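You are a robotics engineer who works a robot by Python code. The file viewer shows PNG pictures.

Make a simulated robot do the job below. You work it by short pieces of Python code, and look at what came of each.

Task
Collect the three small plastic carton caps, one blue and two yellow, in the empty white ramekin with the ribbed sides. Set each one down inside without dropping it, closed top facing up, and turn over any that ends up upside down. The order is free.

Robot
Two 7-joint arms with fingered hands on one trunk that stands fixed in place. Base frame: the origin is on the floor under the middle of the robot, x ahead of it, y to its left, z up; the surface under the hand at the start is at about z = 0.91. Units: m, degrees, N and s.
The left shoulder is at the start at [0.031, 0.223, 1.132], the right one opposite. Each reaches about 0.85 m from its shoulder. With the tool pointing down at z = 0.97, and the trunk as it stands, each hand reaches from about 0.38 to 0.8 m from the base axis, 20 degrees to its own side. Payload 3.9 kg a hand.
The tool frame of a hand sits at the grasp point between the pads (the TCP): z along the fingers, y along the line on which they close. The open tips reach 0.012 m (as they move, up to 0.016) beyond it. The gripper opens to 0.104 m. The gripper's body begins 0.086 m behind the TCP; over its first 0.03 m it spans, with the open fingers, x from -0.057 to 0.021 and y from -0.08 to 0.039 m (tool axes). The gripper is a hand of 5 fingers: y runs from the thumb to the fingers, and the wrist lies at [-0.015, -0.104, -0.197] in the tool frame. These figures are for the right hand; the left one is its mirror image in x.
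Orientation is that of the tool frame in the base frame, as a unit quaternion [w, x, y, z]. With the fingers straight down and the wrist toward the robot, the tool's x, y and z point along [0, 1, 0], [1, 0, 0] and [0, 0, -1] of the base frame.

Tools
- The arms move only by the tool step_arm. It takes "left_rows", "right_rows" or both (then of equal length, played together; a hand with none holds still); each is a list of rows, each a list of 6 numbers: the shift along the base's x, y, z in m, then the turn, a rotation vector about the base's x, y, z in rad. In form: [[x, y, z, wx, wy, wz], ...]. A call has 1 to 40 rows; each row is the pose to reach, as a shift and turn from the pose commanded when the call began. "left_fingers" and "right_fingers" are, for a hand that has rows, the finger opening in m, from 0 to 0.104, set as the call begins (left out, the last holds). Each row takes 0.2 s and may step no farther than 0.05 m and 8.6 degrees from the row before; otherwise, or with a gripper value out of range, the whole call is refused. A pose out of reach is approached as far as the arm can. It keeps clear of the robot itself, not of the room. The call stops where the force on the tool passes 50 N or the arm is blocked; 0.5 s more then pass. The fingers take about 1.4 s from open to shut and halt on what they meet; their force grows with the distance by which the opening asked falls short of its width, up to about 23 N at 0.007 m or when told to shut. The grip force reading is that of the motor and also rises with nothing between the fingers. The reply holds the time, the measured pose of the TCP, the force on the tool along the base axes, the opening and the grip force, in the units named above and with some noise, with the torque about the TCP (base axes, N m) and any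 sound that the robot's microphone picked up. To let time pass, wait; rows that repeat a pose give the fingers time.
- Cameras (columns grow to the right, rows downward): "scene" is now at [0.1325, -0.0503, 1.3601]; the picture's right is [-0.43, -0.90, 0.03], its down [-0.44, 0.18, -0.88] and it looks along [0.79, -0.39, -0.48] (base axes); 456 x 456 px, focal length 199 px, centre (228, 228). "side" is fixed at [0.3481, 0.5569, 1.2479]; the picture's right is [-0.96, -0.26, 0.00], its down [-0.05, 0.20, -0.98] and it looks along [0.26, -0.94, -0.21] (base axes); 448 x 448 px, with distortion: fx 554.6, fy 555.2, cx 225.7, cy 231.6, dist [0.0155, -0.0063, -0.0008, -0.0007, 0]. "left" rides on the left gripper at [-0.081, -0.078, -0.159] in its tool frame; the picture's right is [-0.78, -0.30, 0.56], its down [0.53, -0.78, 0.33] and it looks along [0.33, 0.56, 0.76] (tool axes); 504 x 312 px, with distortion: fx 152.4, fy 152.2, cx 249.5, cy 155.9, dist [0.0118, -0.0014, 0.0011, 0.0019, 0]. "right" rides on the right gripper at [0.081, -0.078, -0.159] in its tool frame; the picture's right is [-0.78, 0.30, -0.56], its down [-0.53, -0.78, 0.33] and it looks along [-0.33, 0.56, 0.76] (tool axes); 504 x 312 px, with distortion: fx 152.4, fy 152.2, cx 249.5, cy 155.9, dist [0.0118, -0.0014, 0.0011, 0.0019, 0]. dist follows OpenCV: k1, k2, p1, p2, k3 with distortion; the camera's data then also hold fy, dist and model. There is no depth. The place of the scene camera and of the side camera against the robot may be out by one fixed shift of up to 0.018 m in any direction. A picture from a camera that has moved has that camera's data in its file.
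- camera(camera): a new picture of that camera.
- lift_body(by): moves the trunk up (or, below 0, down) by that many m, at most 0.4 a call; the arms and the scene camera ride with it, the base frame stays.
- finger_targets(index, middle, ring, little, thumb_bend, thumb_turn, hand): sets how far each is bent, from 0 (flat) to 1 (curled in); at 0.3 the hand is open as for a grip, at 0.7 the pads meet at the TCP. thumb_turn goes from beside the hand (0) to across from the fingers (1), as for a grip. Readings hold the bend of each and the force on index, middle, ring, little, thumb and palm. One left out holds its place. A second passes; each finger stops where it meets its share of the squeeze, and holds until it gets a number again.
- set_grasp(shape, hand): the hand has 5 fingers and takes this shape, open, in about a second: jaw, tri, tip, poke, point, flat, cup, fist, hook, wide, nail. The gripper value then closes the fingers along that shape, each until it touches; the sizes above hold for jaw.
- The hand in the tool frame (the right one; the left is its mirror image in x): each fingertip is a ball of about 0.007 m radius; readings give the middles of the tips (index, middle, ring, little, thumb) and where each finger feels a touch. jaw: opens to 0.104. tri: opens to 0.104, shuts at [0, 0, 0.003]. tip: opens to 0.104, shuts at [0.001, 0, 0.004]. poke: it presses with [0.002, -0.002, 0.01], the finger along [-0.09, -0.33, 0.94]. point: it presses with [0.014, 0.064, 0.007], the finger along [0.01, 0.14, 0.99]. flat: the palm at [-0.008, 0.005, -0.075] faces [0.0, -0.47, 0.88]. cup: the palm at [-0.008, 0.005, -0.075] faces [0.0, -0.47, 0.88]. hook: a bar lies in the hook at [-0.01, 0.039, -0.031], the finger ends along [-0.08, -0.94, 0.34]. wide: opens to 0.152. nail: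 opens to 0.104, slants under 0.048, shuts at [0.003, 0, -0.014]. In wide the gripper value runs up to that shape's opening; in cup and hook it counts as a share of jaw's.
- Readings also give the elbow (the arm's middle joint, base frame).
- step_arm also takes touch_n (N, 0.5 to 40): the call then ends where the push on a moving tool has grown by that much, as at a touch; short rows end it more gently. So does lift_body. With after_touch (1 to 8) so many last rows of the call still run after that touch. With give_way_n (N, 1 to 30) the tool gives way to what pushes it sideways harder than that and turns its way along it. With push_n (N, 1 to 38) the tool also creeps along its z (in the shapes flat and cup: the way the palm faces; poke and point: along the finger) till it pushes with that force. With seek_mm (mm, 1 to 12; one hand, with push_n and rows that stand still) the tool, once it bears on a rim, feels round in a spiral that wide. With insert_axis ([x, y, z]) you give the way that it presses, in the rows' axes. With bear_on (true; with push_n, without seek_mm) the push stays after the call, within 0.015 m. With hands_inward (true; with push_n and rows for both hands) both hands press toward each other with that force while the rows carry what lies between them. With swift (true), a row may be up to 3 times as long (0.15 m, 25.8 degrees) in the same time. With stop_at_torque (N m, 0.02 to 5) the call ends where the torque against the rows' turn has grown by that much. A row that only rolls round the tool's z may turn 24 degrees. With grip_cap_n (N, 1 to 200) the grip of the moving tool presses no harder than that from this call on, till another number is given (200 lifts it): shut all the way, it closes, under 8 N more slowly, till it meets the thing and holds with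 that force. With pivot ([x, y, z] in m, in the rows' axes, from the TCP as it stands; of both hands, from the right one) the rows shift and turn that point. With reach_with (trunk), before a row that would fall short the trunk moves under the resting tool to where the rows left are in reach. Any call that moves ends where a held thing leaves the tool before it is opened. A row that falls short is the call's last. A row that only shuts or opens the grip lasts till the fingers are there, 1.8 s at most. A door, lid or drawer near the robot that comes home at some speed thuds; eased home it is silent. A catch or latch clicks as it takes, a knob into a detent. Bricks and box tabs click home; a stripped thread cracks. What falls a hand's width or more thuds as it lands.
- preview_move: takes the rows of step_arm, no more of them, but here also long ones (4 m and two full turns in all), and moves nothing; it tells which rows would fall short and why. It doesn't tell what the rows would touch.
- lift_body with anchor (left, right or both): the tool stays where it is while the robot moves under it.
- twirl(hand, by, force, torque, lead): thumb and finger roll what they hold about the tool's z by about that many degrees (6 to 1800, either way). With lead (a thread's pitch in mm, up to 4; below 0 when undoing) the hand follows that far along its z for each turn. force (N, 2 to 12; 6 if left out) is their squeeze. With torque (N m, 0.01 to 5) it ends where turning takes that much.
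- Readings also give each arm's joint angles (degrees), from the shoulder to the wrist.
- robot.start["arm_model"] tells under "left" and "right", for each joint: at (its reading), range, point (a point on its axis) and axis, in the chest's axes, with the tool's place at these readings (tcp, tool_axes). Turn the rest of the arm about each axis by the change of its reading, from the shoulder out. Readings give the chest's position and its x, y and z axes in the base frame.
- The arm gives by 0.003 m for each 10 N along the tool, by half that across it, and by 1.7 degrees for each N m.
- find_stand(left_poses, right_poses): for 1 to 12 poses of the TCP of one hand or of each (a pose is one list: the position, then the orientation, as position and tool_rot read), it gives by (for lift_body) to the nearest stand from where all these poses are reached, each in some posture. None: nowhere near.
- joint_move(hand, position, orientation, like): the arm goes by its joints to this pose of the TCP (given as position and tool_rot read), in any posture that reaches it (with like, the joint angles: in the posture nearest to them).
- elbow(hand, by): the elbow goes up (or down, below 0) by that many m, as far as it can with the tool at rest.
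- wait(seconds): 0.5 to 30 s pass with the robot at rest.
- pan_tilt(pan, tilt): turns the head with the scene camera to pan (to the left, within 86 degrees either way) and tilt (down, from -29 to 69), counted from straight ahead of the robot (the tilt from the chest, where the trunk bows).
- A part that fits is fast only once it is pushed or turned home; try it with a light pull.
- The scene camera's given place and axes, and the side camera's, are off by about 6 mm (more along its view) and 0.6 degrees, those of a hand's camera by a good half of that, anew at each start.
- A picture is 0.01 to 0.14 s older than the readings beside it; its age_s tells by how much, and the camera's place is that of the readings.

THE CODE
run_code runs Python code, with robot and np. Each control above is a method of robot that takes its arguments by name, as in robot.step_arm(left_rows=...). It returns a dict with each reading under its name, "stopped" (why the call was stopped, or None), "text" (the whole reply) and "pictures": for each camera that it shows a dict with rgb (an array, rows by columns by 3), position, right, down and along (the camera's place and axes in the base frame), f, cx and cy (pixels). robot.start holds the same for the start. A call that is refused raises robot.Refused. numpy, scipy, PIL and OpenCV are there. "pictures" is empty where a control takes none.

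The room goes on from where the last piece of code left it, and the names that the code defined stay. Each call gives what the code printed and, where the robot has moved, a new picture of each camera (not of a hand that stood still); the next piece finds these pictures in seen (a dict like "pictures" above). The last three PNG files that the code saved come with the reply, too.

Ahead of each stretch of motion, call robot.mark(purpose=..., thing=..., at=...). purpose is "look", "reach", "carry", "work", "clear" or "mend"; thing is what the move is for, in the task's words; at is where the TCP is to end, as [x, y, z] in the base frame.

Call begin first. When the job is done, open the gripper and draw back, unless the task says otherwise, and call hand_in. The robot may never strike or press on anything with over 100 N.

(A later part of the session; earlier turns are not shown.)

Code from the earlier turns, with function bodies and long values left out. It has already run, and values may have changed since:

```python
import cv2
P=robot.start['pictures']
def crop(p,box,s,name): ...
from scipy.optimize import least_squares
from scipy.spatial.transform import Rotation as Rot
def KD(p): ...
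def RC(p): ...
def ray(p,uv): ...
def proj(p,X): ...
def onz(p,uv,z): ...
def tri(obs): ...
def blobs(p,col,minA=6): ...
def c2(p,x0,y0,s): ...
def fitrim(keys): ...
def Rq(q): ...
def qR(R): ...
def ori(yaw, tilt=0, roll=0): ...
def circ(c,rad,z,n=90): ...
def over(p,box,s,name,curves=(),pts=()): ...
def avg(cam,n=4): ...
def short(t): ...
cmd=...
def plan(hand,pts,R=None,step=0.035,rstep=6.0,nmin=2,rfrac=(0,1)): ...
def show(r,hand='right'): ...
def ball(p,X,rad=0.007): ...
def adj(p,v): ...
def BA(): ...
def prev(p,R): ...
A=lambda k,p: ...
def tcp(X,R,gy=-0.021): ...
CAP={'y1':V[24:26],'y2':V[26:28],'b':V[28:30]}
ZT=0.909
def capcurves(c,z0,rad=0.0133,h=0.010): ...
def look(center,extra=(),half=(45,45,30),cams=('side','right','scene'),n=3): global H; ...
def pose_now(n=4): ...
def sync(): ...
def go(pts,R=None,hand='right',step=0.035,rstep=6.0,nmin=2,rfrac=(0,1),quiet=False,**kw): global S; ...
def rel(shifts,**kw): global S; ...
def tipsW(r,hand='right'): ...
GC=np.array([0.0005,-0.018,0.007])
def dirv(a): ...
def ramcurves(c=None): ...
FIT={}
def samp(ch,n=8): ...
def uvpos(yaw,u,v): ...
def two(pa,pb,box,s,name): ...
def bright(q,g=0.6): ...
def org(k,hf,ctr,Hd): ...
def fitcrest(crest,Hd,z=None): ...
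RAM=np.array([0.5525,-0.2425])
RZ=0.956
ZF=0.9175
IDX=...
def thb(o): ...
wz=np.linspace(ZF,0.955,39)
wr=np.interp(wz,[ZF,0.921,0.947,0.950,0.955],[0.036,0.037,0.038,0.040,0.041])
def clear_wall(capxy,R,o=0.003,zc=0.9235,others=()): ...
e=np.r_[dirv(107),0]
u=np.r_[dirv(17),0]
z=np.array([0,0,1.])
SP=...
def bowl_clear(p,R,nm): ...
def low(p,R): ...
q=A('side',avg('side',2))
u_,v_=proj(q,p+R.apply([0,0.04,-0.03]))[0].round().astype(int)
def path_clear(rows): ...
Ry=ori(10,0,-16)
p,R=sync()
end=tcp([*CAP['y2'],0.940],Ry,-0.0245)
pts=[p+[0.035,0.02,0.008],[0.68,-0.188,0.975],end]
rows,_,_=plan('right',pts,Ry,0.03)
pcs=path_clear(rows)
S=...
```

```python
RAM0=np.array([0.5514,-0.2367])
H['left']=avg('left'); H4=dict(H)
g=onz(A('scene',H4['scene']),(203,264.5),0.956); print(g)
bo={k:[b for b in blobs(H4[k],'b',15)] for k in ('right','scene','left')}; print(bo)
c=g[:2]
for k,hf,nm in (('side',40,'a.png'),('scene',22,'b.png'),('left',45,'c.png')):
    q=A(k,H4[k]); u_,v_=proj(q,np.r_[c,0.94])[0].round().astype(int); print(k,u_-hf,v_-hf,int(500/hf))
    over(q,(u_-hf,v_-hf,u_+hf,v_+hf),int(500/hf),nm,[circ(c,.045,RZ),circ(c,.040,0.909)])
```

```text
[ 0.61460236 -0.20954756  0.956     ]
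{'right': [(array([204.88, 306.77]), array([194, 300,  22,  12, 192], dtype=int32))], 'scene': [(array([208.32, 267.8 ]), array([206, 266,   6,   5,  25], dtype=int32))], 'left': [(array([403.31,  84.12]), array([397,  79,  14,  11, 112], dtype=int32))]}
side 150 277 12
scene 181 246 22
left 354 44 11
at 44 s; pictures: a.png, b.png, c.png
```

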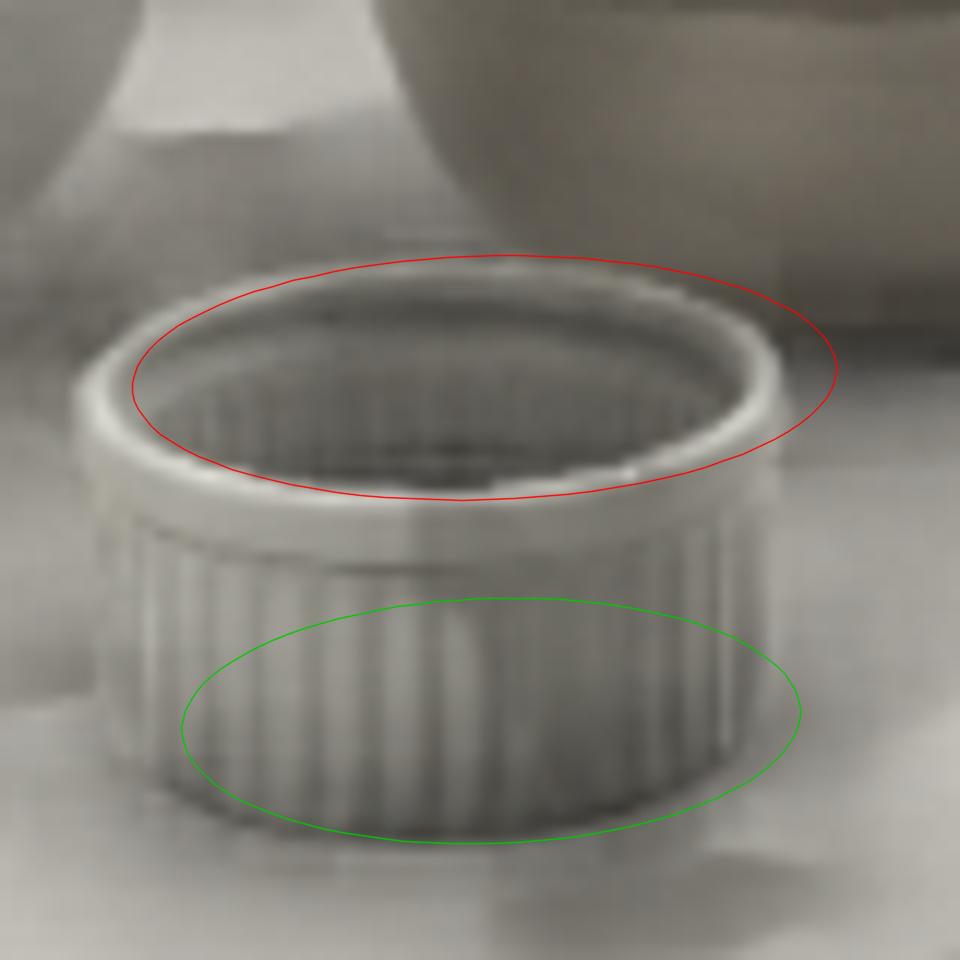

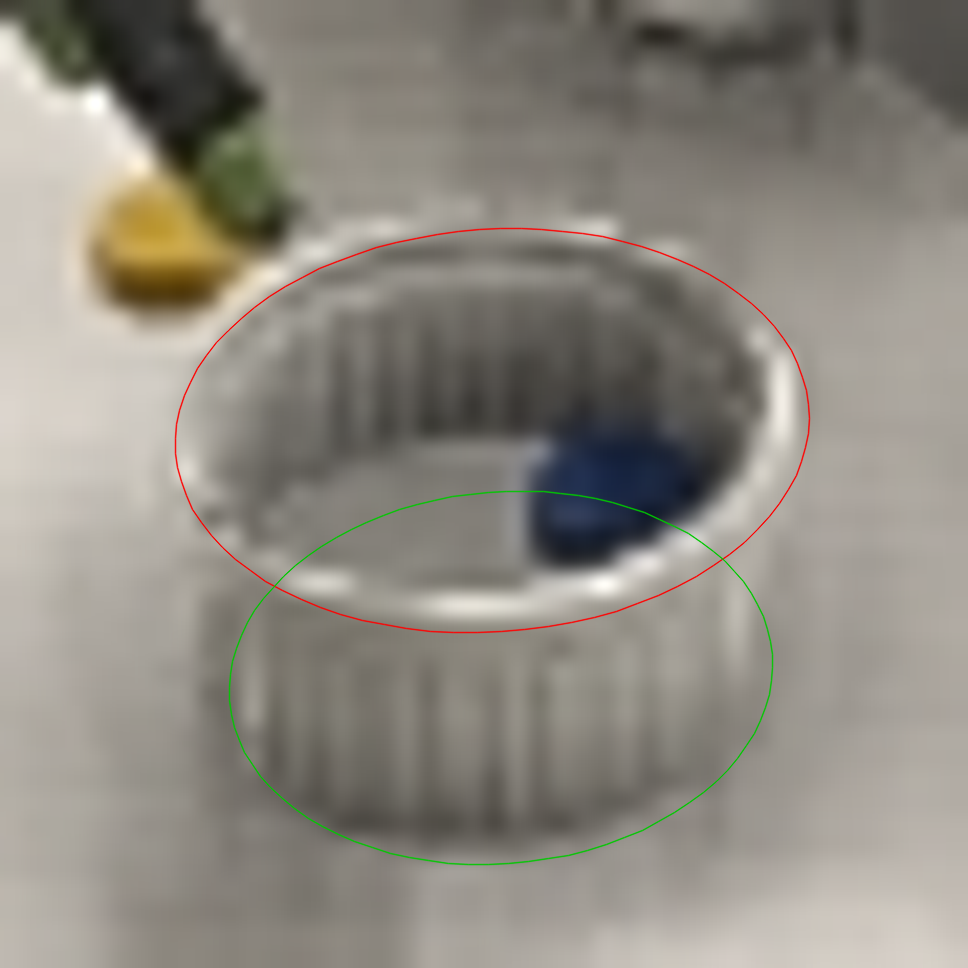

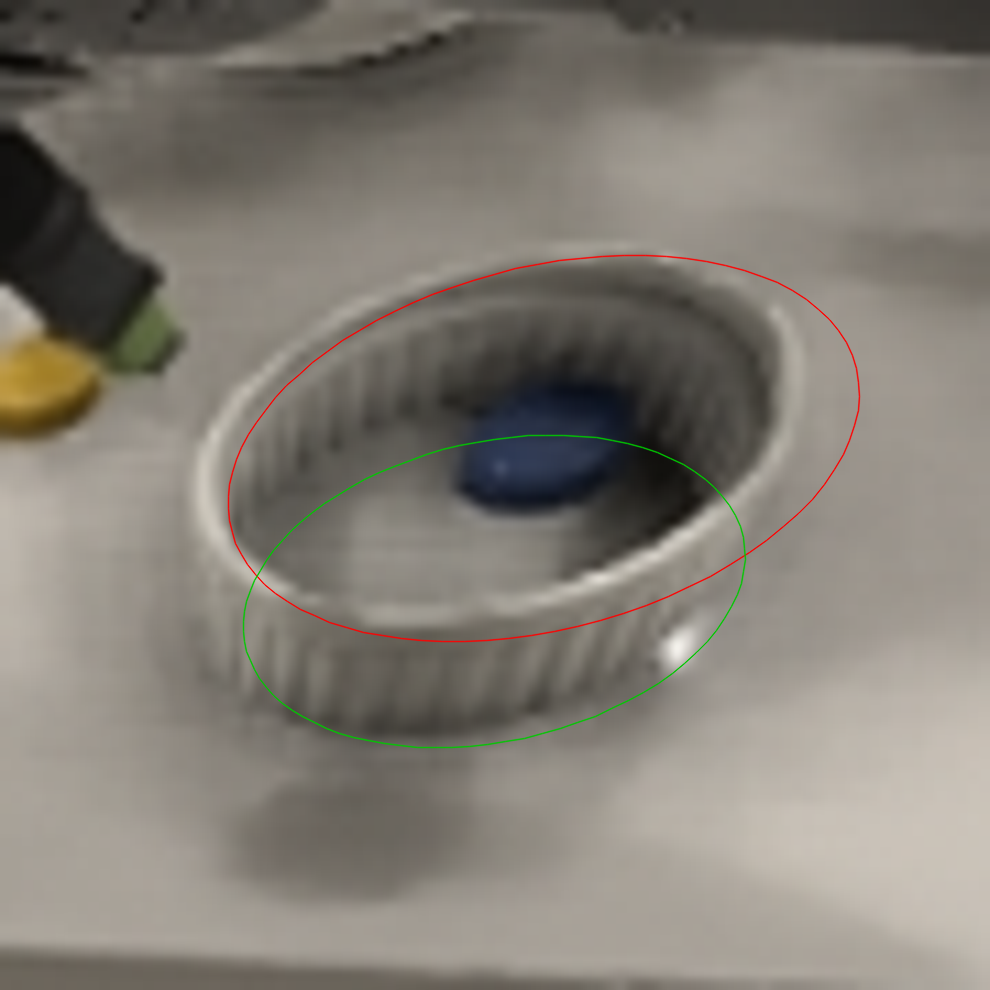

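```python
crest={'side':c2([(90,400),(130,448),(210,477),(330,497),(430,497),(540,487),(630,472),(720,437),(768,380),(740,325),(660,292),(500,266),(380,268),(250,293),(150,335)],150,277,12),
'scene':c2([(180,450),(225,540),(320,583),(470,605),(605,583),(690,540),(765,470),(783,400),(760,335),(680,255),(600,228),(380,228),(310,255)],181,246,22),
'left':c2([(208,490),(240,560),(320,605),(420,615),(520,603),(600,578),(700,525),(770,450),(795,380),(778,315),(710,268),(610,248),(480,262),(350,312),(250,390)],354,44,11)}
def fitcrest(crest,Hd,x0,z=None):
    def f(v): return [np.min(np.linalg.norm(proj(A(k,Hd[k]),circ(v[:2],v[3],v[2] if z is None else z,2880))-uv,axis=1)) for k in crest for uv in crest[k]]
    s=least_squares(f,[*x0,.955,.043],x_scale=0.003,diff_step=3e-4); return s.x.round(4),np.sqrt(np.mean(s.fun**2)).round(2)
ft=fitcrest(crest,H4,(0.62,-0.207)); print(ft)
RAM=ft[0][:2].copy(); print('moved',np.linalg.norm(RAM-RAM0))
for k in ('scene','left'):
    b=onz(A(k,H4[k]),bo[k][0][0],0.9228)[:2]; d=b-RAM; print(k,b.round(4),np.linalg.norm(d).round(4),np.degrees(np.arctan2(d[1],d[0])).round(0))
sync()
for yaw,roll,side in ((-25,20,1),(-38,20,1),(-45,20,1),(-38,25,1),(-45,25,1),(-85,-16,-1),(-95,-16,-1),(-103,-16,-1),(-110,-16,-1)):
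    Rr=ori(yaw,6,roll); pp=np.r_[uvpos(yaw,0.003,side*0.0155),0.9235]-Rr.apply(GC)
    print('place',yaw,roll,[min(bowl_clear(pp+[0,0,dz],Rr,nm) for dz in (0,0.015,0.03,0.045,0.06)) for nm in ('steel','white')],low(pp,Rr),short(prev(pp,Rr)),short(prev(pp+[0,0,0.06],Rr)))
```

```text
(array([ 0.6224, -0.2094,  0.9544,  0.0433]), np.float64(0.32))
moved 0.07606766724436863
scene [ 0.6304 -0.2329] 0.0248 -71.0
left [ 0.6288 -0.2316] 0.0231 -74.0
place -25 20 [np.float64(33.5), np.float64(1.8)] 19.0 ok ok
place -38 20 [np.float64(22.6), np.float64(-1.6)] 19.0 ok ok
place -45 20 [np.float64(16.6), np.float64(1.6)] 19.0 ok ok
place -38 25 [np.float64(19.7), np.float64(-1.4)] 16.0 ok ok
place -45 25 [np.float64(14.4), np.float64(1.9)] 16.0 ok ok
place -85 -16 [np.float64(-3.0), np.float64(68.2)] 28.9 ok ok
place -95 -16 [np.float64(4.9), np.float64(73.4)] 28.9  the arm is stretched; short by 0.006 m and 6.0 degrees; the last pose is in reach with the trunk moved by -0.05 m; with reach_wit  joint 6 at its end (1 is at the shoulder); short by 0.007 m and 7.0 degrees; the last pose is in reach with the trunk moved by -0
place -103 -16 [np.float64(14.8), np.float64(78.2)] 28.9  joint 4 at its end (1 is at the shoulder); short by 0.043 m and 32.0 degrees; the last pose is in reach with the trunk moved by -  the arm is stretched; short by 0.044 m and 32.0 degrees; no clear posture reaches the last pose from here; it does with the tool 
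place -110 -16 [np.float64(25.4), np.float64(82.9)] 28.9  the arm is stretched; short by 0.056 m and 46.0 degrees; no clear posture reaches the last pose from here; it does with the tool   the arm is stretched; short by 0.064 m and 48.0 degrees; no clear posture reaches the last pose from here; it does with the tool
at 44 s; pictures: scene, side
```

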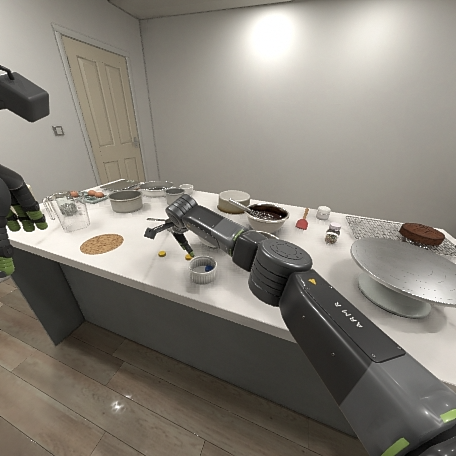

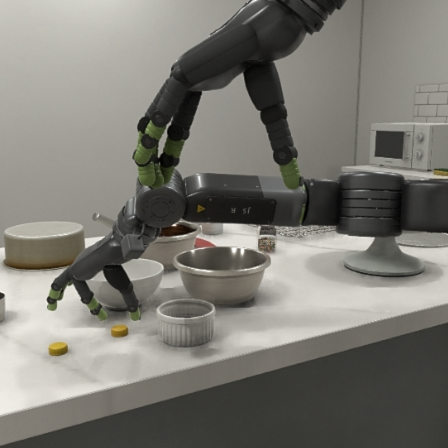

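```python
pd=RAM0-RAM; yawp=np.degrees(np.arctan2(-pd[1],-pd[0])); print(yawp)
Rm=ori(yawp,10,-6); GT=np.array([0,-0.0513,0.003])
tin=np.r_[RAM-0.0225*dirv(yawp),0.941]-Rm.apply(GT)
p,R=sync()
pts=[p+[-0.012,-0.002,0.028],(p+tin)/2*[1,1,0]+[0,0,0.988],tin+[0.003,0,0.028],tin]
rows,_,_=plan('right',pts,Rm,0.02,rfrac=(0,0.7))
def ram_clear(p,R,o=0.013):
    m=1
    for ch in SP+[IDX,thb(o)]:
        X,r_=samp(ch); W=p+R.apply(X); rad=np.hypot(*(W[:,:2]-RAM).T)
        dr=np.maximum(np.maximum(np.interp(W[:,2],wz,wr)-rad,rad-0.045),0); dz=np.maximum(W[:,2]-0.956,0)
        m=min(m,(np.hypot(dr,dz)-r_).min())
    return round(float(m*1000),1)
def path_clear(rows,o=0.013):
    p0,R0_=cmd['right']; out=[]
    for r_ in rows:
        p=p0+np.array(r_[:3]); R=Rot.from_rotvec(r_[3:])*R0_
        out.append((p.round(3).tolist(),float(bowl_clear(p,R,'white')),float(bowl_clear(p,R,'steel')),ram_clear(p,R,o)))
    return out
pcs=path_clear(rows)
for x in pcs: print(x)
pv=robot.preview_move(right_rows=rows)['text']; print(pv)
if min(min(x[1:]) for x in pcs)>2 and 'every row' in pv:
    robot.mark(purpose="mend",thing="ramekin",at=list((tin+np.r_[pd,0]).round(4)))
    go(pts,Rm,step=0.02,rfrac=(0,0.7))
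    look([*RAM,0.945],[circ(RAM,.045,RZ)],half=(55,55),cams=('right','side'))
```

```text
21.032103212364444
([0.749, -0.185, 0.95], 31.1, 129.8, 21.4)
([0.746, -0.186, 0.96], 33.0, 125.8, 18.2)
([0.74, -0.187, 0.969], 36.7, 121.1, 12.8)
([0.73, -0.188, 0.978], 40.5, 115.6, 7.9)
([0.714, -0.19, 0.985], 44.8, 109.1, 11.8)
([0.698, -0.192, 0.988], 45.8, 103.3, 18.1)
([0.678, -0.195, 0.987], 45.8, 97.8, 24.2)
([0.66, -0.198, 0.984], 47.0, 93.7, 17.1)
([0.651, -0.199, 0.981], 46.3, 93.0, 12.0)
([0.649, -0.199, 0.973], 40.7, 92.9, 7.5)
([0.648, -0.199, 0.961], 33.8, 93.0, 3.8)
([0.648, -0.199, 0.953], 30.0, 93.5, 1.3)
every row is in reach
right fingertips at the last pose, as now bent (base frame): [[0.649, -0.198, 0.951], [0.731, -0.181, 0.973], [0.732, -0.2, 0.98], [0.722, -0.221, 0.996], [0.604, -0.22, 0.942]]
at 44 s; pictures: scene, side
```

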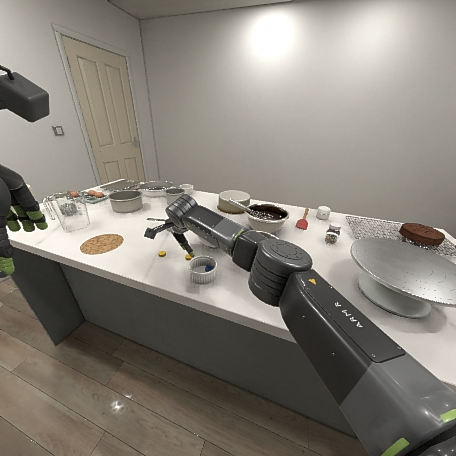

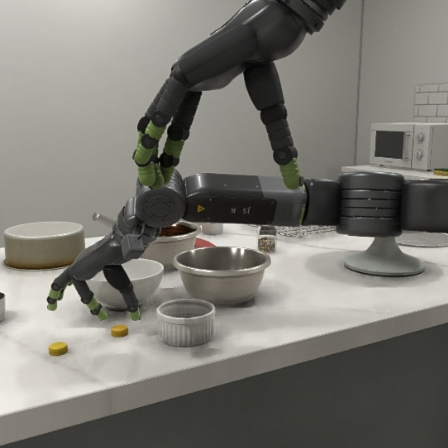

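```python
best=[]
for tl in (12,16,20):
    for rr in (0.018,0.019,0.020,0.021,0.022):
        Rm=ori(yawp,tl,-6); tin=np.r_[RAM-rr*dirv(yawp),0.942]-Rm.apply(GT); best.append((ram_clear(tin,Rm,0.013),tl,rr))
print(sorted(best)[::-1][:6])
_,tl,rr=max(b for b in best if b[1]<=16)
Rm=ori(yawp,tl,-6); tin=np.r_[RAM-rr*dirv(yawp),0.942]-Rm.apply(GT)
p,R=sync()
pts=[p+[-0.010,-0.002,0.032],(p+tin)/2*[1,1,0]+[0,0,0.995],tin+[0.002,0,0.028],tin]
rows,_,_=plan('right',pts,Rm,0.02,rfrac=(0,0.7))
pcs=path_clear(rows); print([x[1:] for x in pcs])
pv=robot.preview_move(right_rows=rows)['text']; print(pv)
if min(min(x[1:]) for x in pcs)>2 and 'every row' in pv:
    robot.mark(purpose="mend",thing="ramekin",at=list((tin+np.r_[pd,0]).round(4)))
    go(pts,Rm,step=0.02,rfrac=(0,0.7))
    look([*RAM,0.945],[circ(RAM,.045,RZ)],half=(55,55),cams=('right','side'))
```

```text
[(4.4, 20, 0.021), (3.9, 16, 0.022), (3.6, 20, 0.022), (3.4, 20, 0.02), (2.9, 16, 0.021), (2.4, 20, 0.019)]
[(31.4, 130.2, 22.3), (33.9, 126.9, 20.4), (38.7, 123.0, 16.7), (44.1, 118.7, 13.0), (50.1, 112.9, 11.7), (52.9, 106.9, 17.1), (54.2, 101.7, 22.6), (55.3, 96.2, 28.4), (56.0, 93.3, 18.9), (54.7, 92.8, 12.1), (49.8, 92.6, 9.5), (42.0, 92.7, 5.2), (36.9, 93.1, 3.9)]
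every row is in reach
right fingertips at the last pose, as now bent (base frame): [[0.649, -0.198, 0.958], [0.728, -0.182, 0.987], [0.728, -0.202, 0.994], [0.716, -0.223, 1.008], [0.604, -0.219, 0.943]]
13 rows; aim [ 0.647  -0.1996  0.959 ]
t 47.4 stopped None
   position [0.6499, -0.2003, 0.9609]
   tool_rot [0.123, 0.566, 0.81, 0.086]
   ft_force [0.2, -0.1, 0.1]
   ft_torque [0.02, -0.01, 0.04]
   finger_gap 0.0357
   grip_force 0.1
   bend [0.72, 0.15, 0.15, 0.16, 0.36, 0.98]
   finger forces [0.0, 0.0, 0.0, 0.0, 0.0, 0.0]
   fingertips [[0.0035, -0.0004, 0.002], [-0.0107, 0.0855, -0.0032], [-0.0311, 0.0802, -0.0084], [-0.0477, 0.0659, -0.0252], [-0.0008, -0.0513, 0.0031]]
   joint angles [81.3, 45.4, -72.8, 91.1, -128.4, 52.0, -150.1]
   ["right joints allow a turn about the tool's z of: [150.0, -10.0]", 'chest position: [-0.0067, -0.0011, 1.1341]']
   settled [ 0.6471 -0.2004  0.9585]
at 47 s; pictures: scene, right, side, a.png, b.png
```

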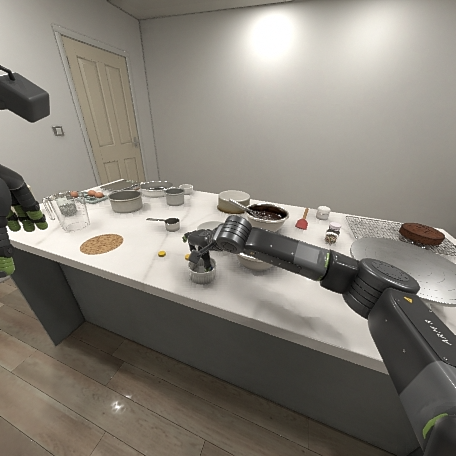

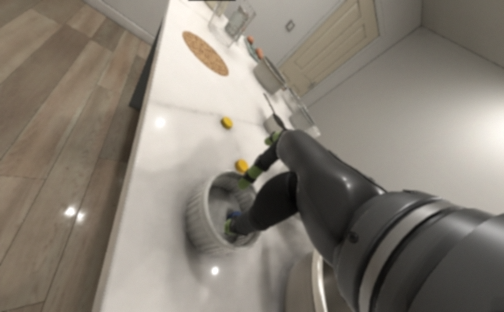

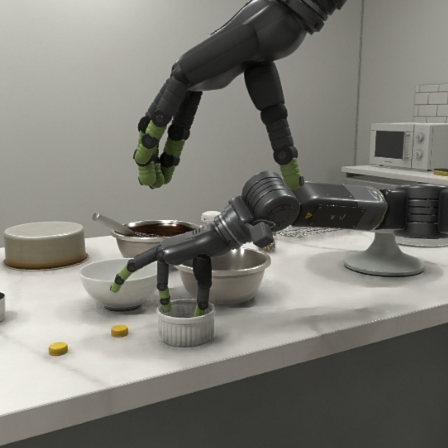

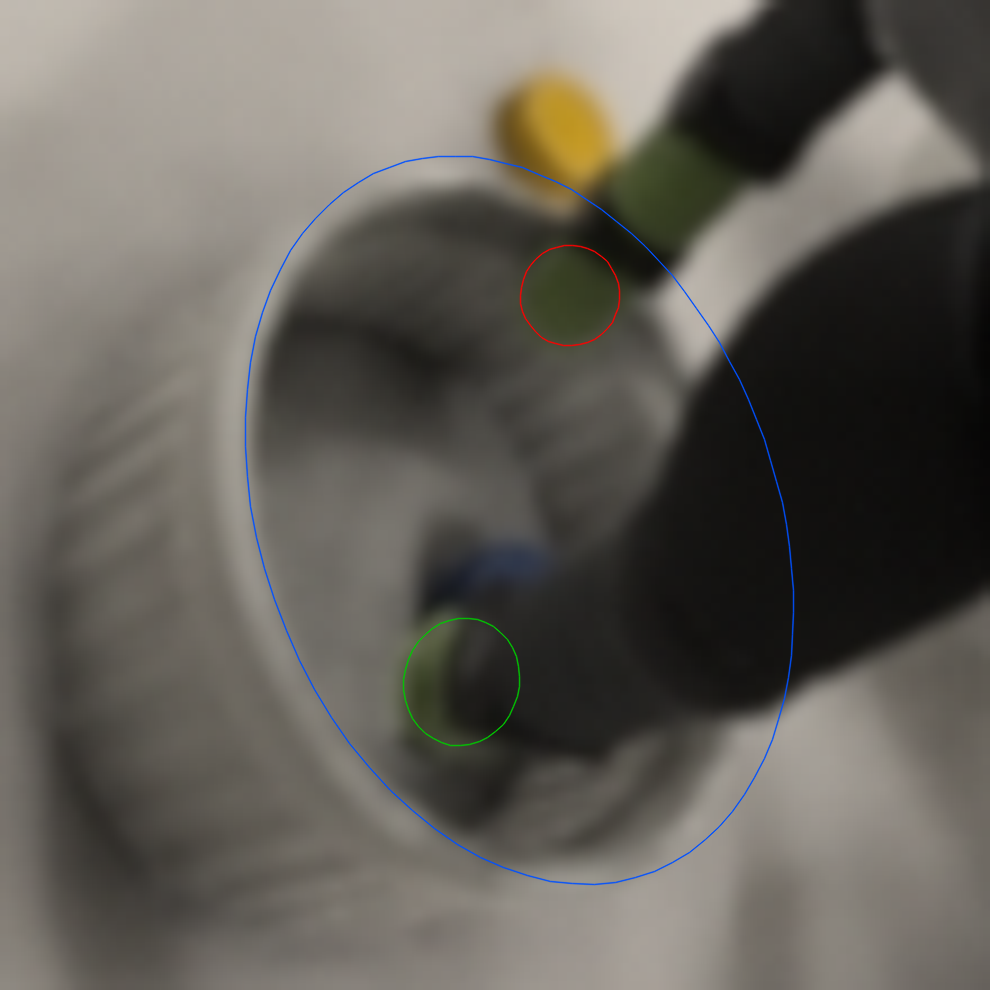

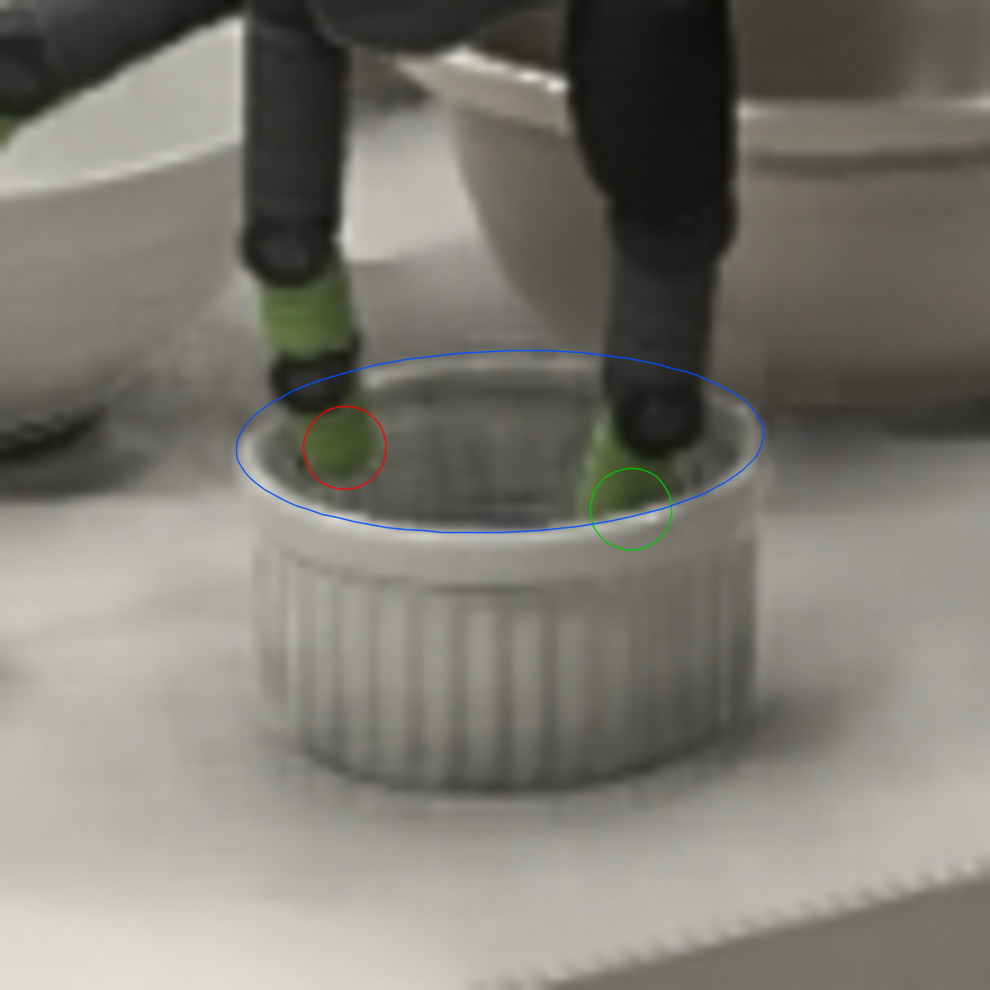

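```python
print(S['right_elbow'])
p,R=sync(); L=np.linalg.norm(pd)+0.004; dd=np.r_[-dirv(yawp),0]
go([p+dd*0.006+[0,0,-0.002],p+dd*L+[0,0,-0.002]],None,step=0.0075)
print(S['right_elbow'])
look([*RAM0,0.945],[circ(RAM0,.045,RZ)],half=(55,25,55),cams=('side','scene','left'))
```

```text
[0.2694, -0.4457, 1.0841]
15 rows; aim [ 0.5724 -0.2292  0.9565]
t 50.8 stopped None
   position [0.5739, -0.2309, 0.9585]
   tool_rot [0.123, 0.566, 0.81, 0.086]
   ft_force [1.6, -0.1, 0.8]
   ft_torque [0.01, 0.08, 0.02]
   finger_gap 0.035
   grip_force 0.6
   bend [0.72, 0.15, 0.15, 0.16, 0.36, 0.98]
   finger forces [0.0, 0.0, 0.0, 0.0, 1.2, 0.0]
   fingertips [[0.0035, -0.0004, 0.002], [-0.0107, 0.0855, -0.0032], [-0.0311, 0.0802, -0.0084], [-0.0477, 0.0659, -0.0252], [0.0001, -0.0491, 0.0027]]
   joint angles [77.9, 58.6, -71.5, 109.1, -130.3, 53.7, -144.0]
   ['right_touch: [-, -, -, -, [0.0014, -0.0572, -0.0149]]', "right joints allow a turn about the tool's z of: [330.0, -10.0]", 'chest position: [-0.007, -0.0013, 1.1341]']
   settled [ 0.5729 -0.231   0.9564]
[0.2097, -0.4922, 1.0877]
at 51 s; pictures: scene, right, side, a.png, b.png, c.png
```

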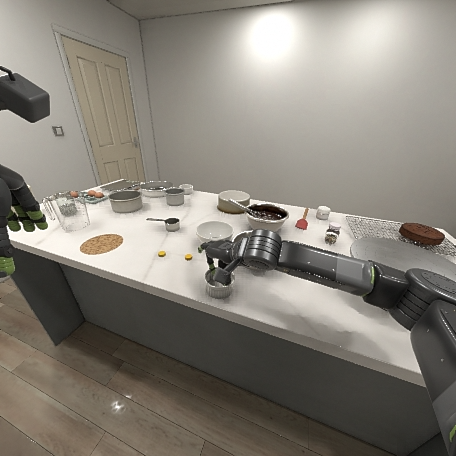

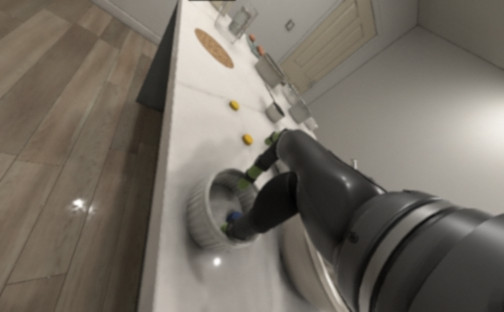

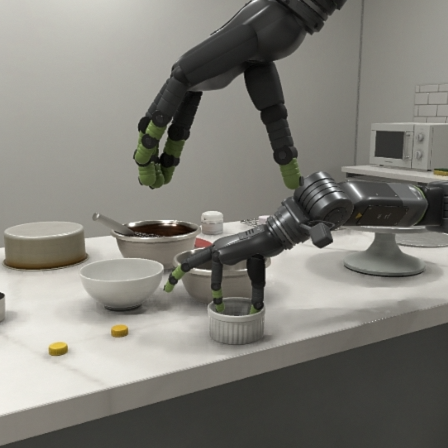

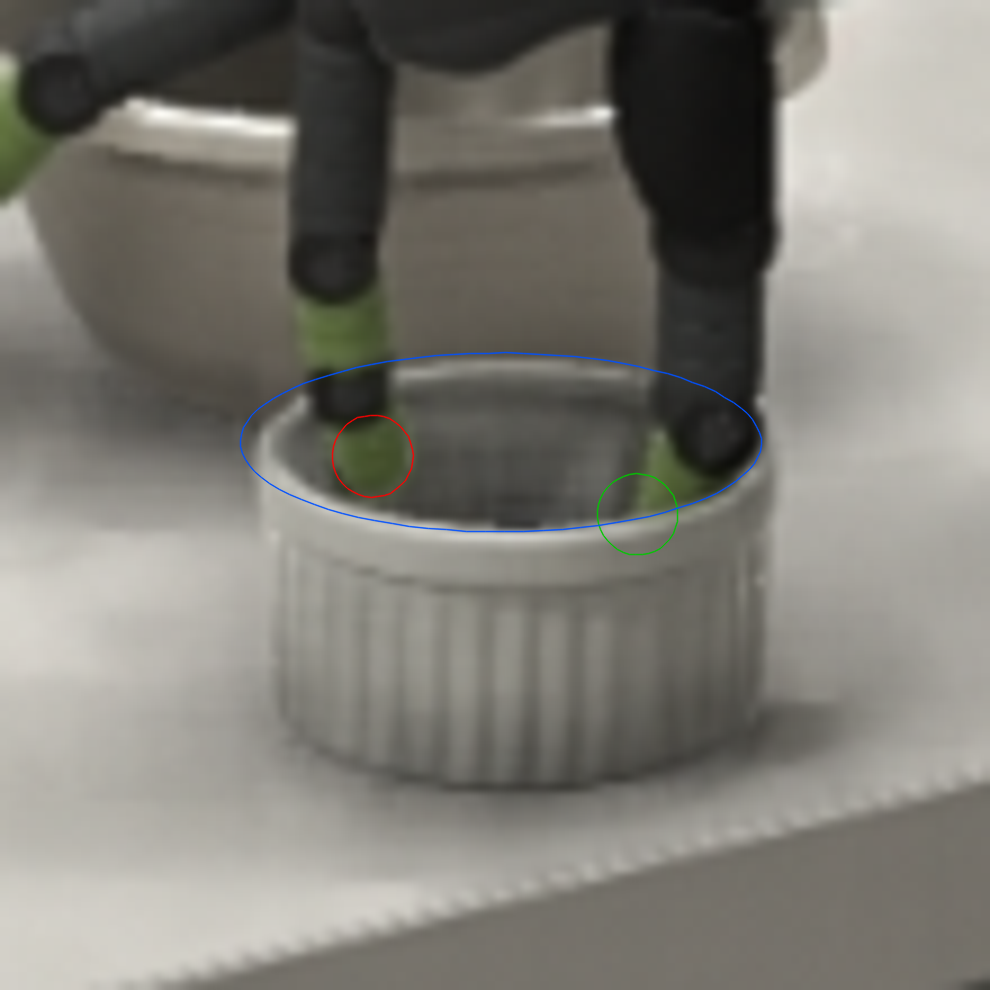

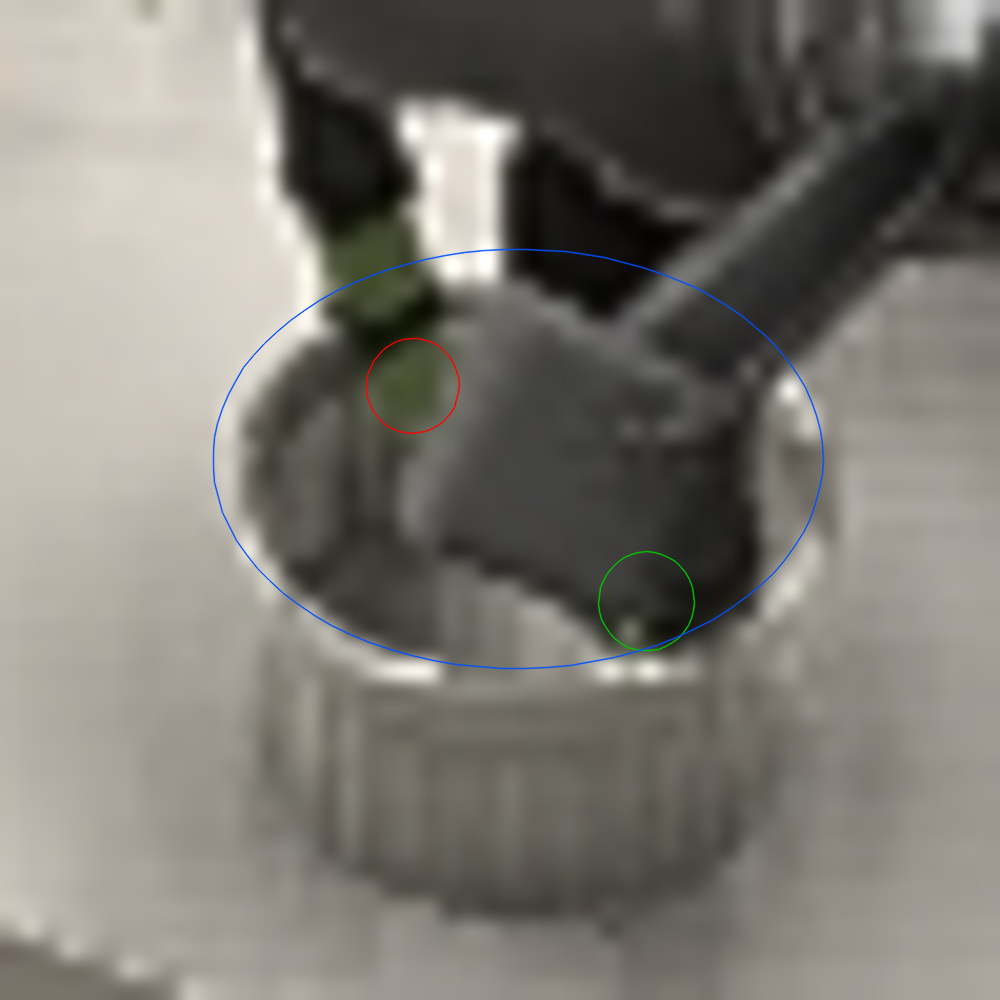

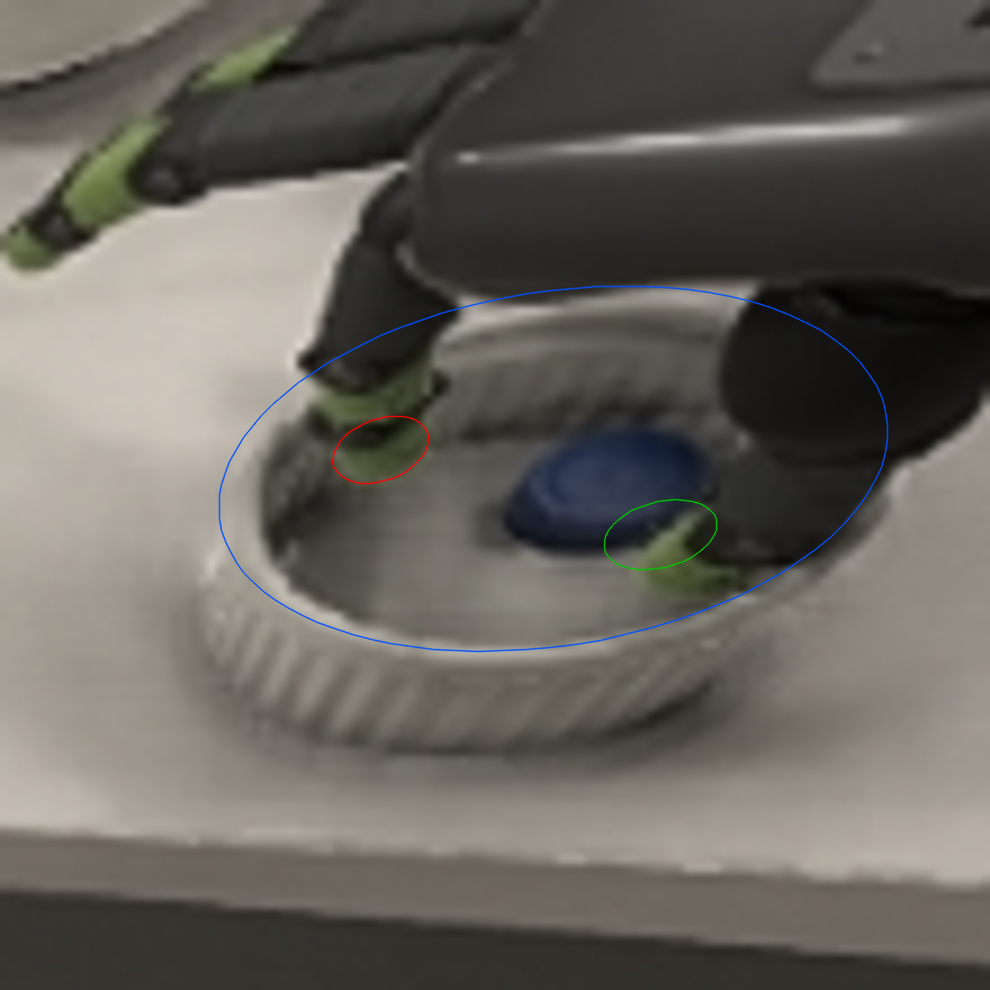

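```python
RAM=RAM0+[-0.003,0]
robot.mark(purpose="clear",thing="ramekin",at=[0.578,-0.228,0.992])
rel([-dd*0.003+z*0.001,-dd*0.005+z*0.007,-dd*0.006+z*0.02,-dd*0.008+z*0.034])
T=tipsW(S); print(T[[0,4]].round(3))
if not S['stopped'] and T[[0,4],2].min()>0.970:
    p,R=sync(); end=tcp([*CAP['y2'],0.934],Ry,-0.0245)
    pts=[p+[0.05,0.018,0.003],[0.70,-0.19,0.972],end]
    rows,_,_=plan('right',pts,Ry,0.03); pcs=path_clear(rows); print([x[1:] for x in pcs])
    if min(min(x[1:]) for x in pcs)>6:
        robot.mark(purpose="reach",thing="yellow carton cap",at=list(tcp([*CAP['y2'],0.9178],Ry,-0.0225).round(4)))
        go(pts,Ry,step=0.03)
        look([*CAP['y2'],0.925],capcurves(CAP['y2'],ZT),half=(50,40,25))
```

```text
t 52.5 stopped None
   position [0.5808, -0.2279, 0.9909]
   tool_rot [0.123, 0.566, 0.81, 0.085]
   ft_force [-0.2, -0.2, -0.4]
   ft_torque [-0.02, 0.0, 0.02]
   finger_gap 0.0365
   grip_force 0.1
   bend [0.72, 0.15, 0.15, 0.16, 0.35, 0.98]
   finger forces [0.1, 0.0, 0.0, 0.0, 0.0, 0.0]
   fingertips [[0.0035, -0.0004, 0.002], [-0.0107, 0.0855, -0.0032], [-0.0311, 0.0802, -0.0084], [-0.0477, 0.0659, -0.0252], [-0.0001, -0.0522, 0.0025]]
   joint angles [81.8, 57.1, -70.1, 107.6, -125.9, 57.3, -146.6]
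   ["right joints allow a turn about the tool's z of: [330.0, -10.0]", 'chest position: [-0.007, -0.0013, 1.1341]']
   settled [ 0.5798 -0.2269  0.9906]
[[ 0.579 -0.224  0.988]
 [ 0.534 -0.245  0.974]]
[(69.5, 85.8, 26.2), (61.8, 86.5, 26.5), (53.8, 89.2, 15.9), (45.5, 95.4, 15.9), (38.3, 104.0, 35.4), (31.0, 111.5, 57.7), (24.9, 119.3, 77.0), (25.5, 126.8, 91.6), (28.9, 131.7, 100.4)]
9 rows; aim [ 0.7508 -0.1871  0.9372]
t 55.0 stopped None
   position [0.7515, -0.1881, 0.9398]
   tool_rot [0.107, 0.636, 0.759, -0.089]
   ft_force [0.0, 0.2, -0.3]
   ft_torque [0.0, -0.04, 0.0]
   finger_gap 0.0365
   grip_force 0.0
   bend [0.72, 0.15, 0.15, 0.16, 0.35, 0.98]
   finger forces [0.0, 0.1, 0.0, 0.0, 0.0, 0.0]
   fingertips [[0.0035, -0.0004, 0.002], [-0.0107, 0.0855, -0.0032], [-0.0311, 0.0802, -0.0084], [-0.0477, 0.0659, -0.0252], [-0.0001, -0.0522, 0.0025]]
   joint angles [90.9, 12.0, -78.1, 36.9, -125.1, 61.5, -166.0]
   ["right joints allow a turn about the tool's z of: [40.0, 0.0]", 'chest position: [-0.0072, -0.0001, 1.1353]']
   settled [ 0.7497 -0.1879  0.9395]
at 55 s; pictures: scene, right, side, a.png, b.png, c.png
```

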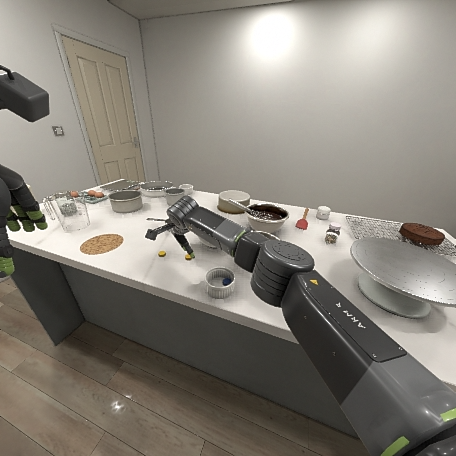

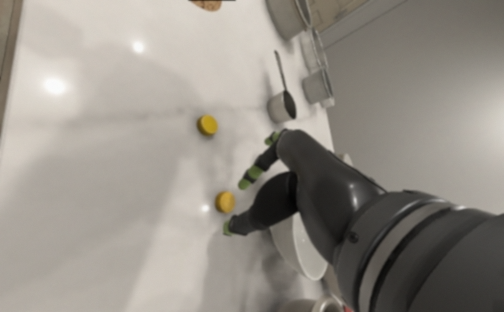

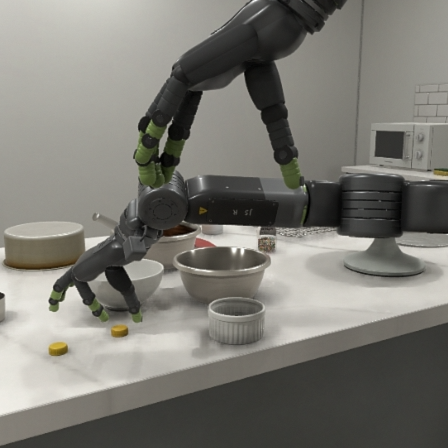

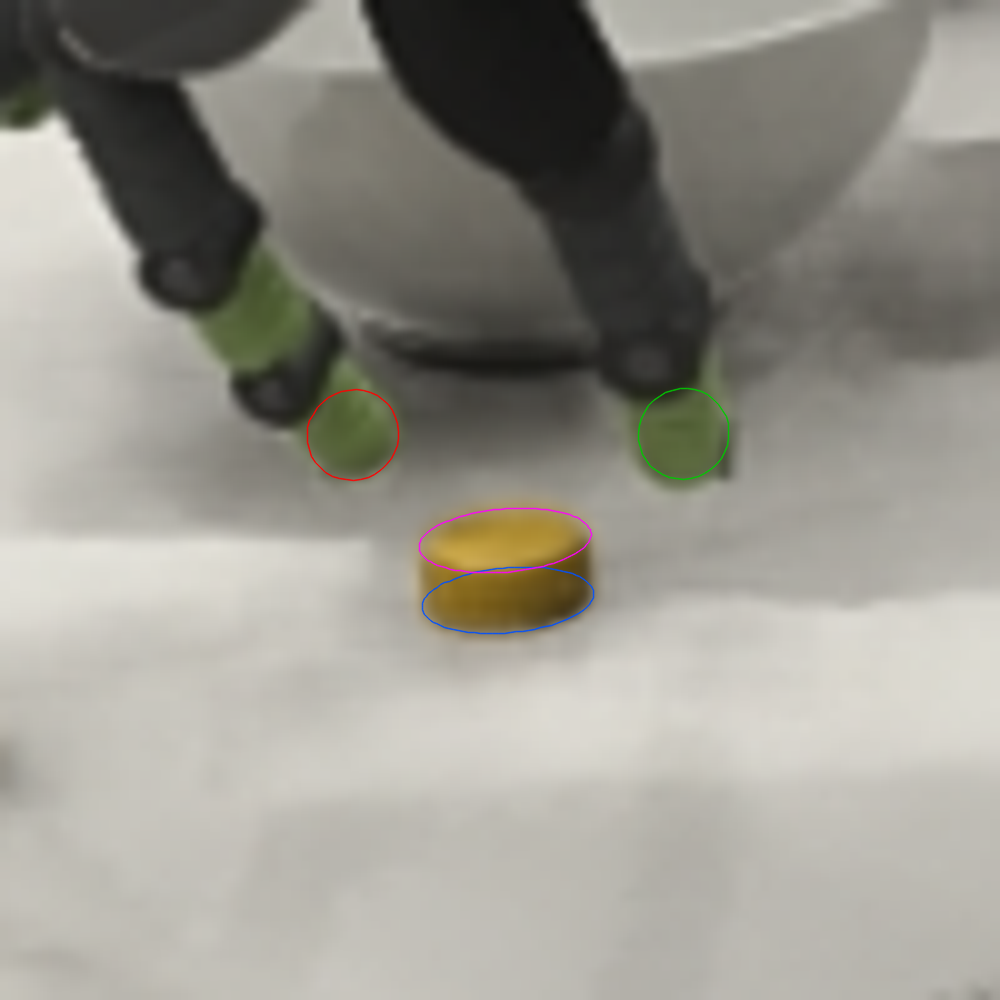

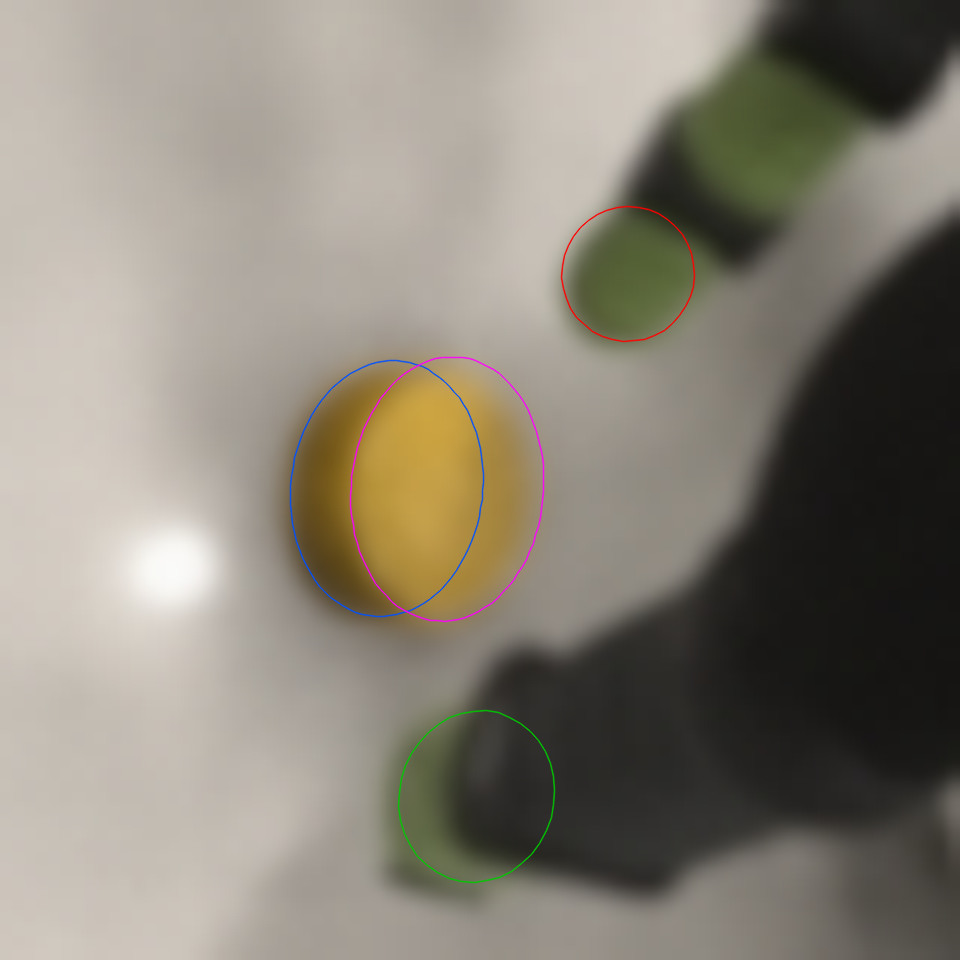

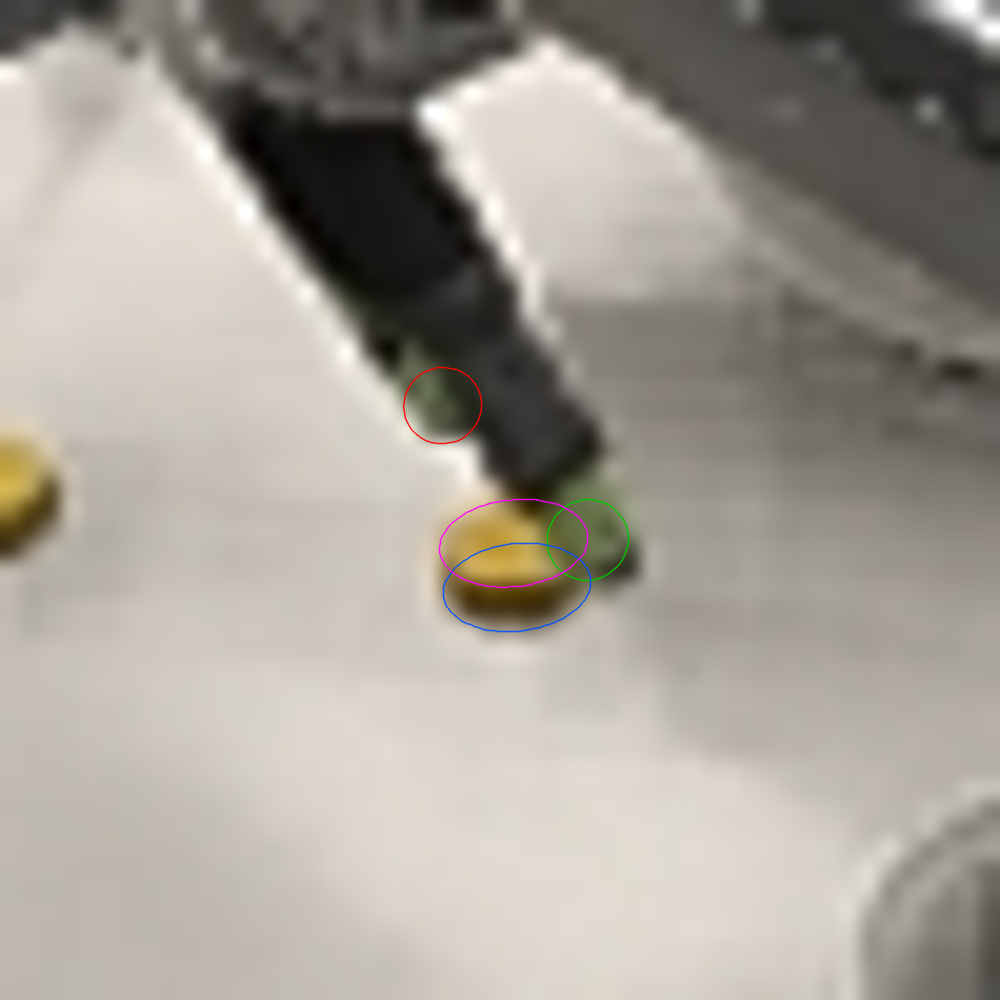

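```python
from scipy.ndimage import map_coordinates
def autorim(Hd,c0,keys=('side','scene','left'),z0=0.9544,rad=0.0433):
    # bright crest on the near half and sides of the rim, against the darker inside
    G={k:cv2.GaussianBlur(Hd[k]['rgb'].astype(np.float32).mean(2),(0,0),0.5) for k in keys}; Q={k:A(k,Hd[k]) for k in keys}
    def score(c):
        s=0
        for k in keys:
            a=proj(Q[k],circ(c,rad,z0,120)); b=proj(Q[k],circ(c,rad-0.0045,z0-0.001,120)); o=proj(Q[k],circ(c,rad+0.004,z0-0.003,120))
            f=lambda uv: map_coordinates(G[k],[uv[:,1],uv[:,0]],order=1)
            s+=np.mean(np.clip(f(a)-0.6*f(b)-0.4*f(o),-40,40))
        return s
    c=np.array(c0,float)
    for st,n in ((0.001,7),(0.00025,4)):
        c=max((c+st*np.array([i,j]) for i in range(-n,n+1) for j in range(-n,n+1)),key=score)
    return c
print('check on earlier pictures',autorim(H4,(0.62,-0.207)),autorim(P,(0.55,-0.235)))
H['left']=avg('left'); H5=dict(H)
RAM=autorim(H5,RAM); print('ramekin',RAM)
def inram(Hd,col,keys=('scene','left')):
    out=[]
    for k in keys:
        for b in blobs(Hd[k],col,12):
            X=onz(A(k,Hd[k]),b[0],0.9228)[:2]; d=X-RAM
            if np.linalg.norm(d)<0.05: print(' ',col,k,X.round(4),'r',np.linalg.norm(d).round(4),'dir',np.degrees(np.arctan2(d[1],d[0])).round(0),b[1][4]); out.append(X)
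    return out
BL=np.mean(inram(H5,'b'),0)
for k,hf,nm in (('side',40,'a.png'),('scene',22,'b.png'),('left',45,'c.png')):
    q=A(k,H5[k]); u_,v_=proj(q,np.r_[RAM,0.94])[0].round().astype(int)
    over(q,(u_-hf,v_-hf,u_+hf,v_+hf),int(500/hf),nm,[circ(RAM,.0433,0.9544),circ(RAM,.037,ZF),circ(BL,.013,ZF+.01),circ(BL,.013,ZF)])
```

```text
check on earlier pictures [ 0.62225 -0.20975] [ 0.5525  -0.23625]
ramekin [ 0.5474  -0.23695]
  b scene [ 0.5503 -0.2625] r 0.0257 dir -84.0 31
  b left [ 0.5496 -0.2613] r 0.0244 dir -85.0 139
at 55 s; pictures: a.png, b.png, c.png
```

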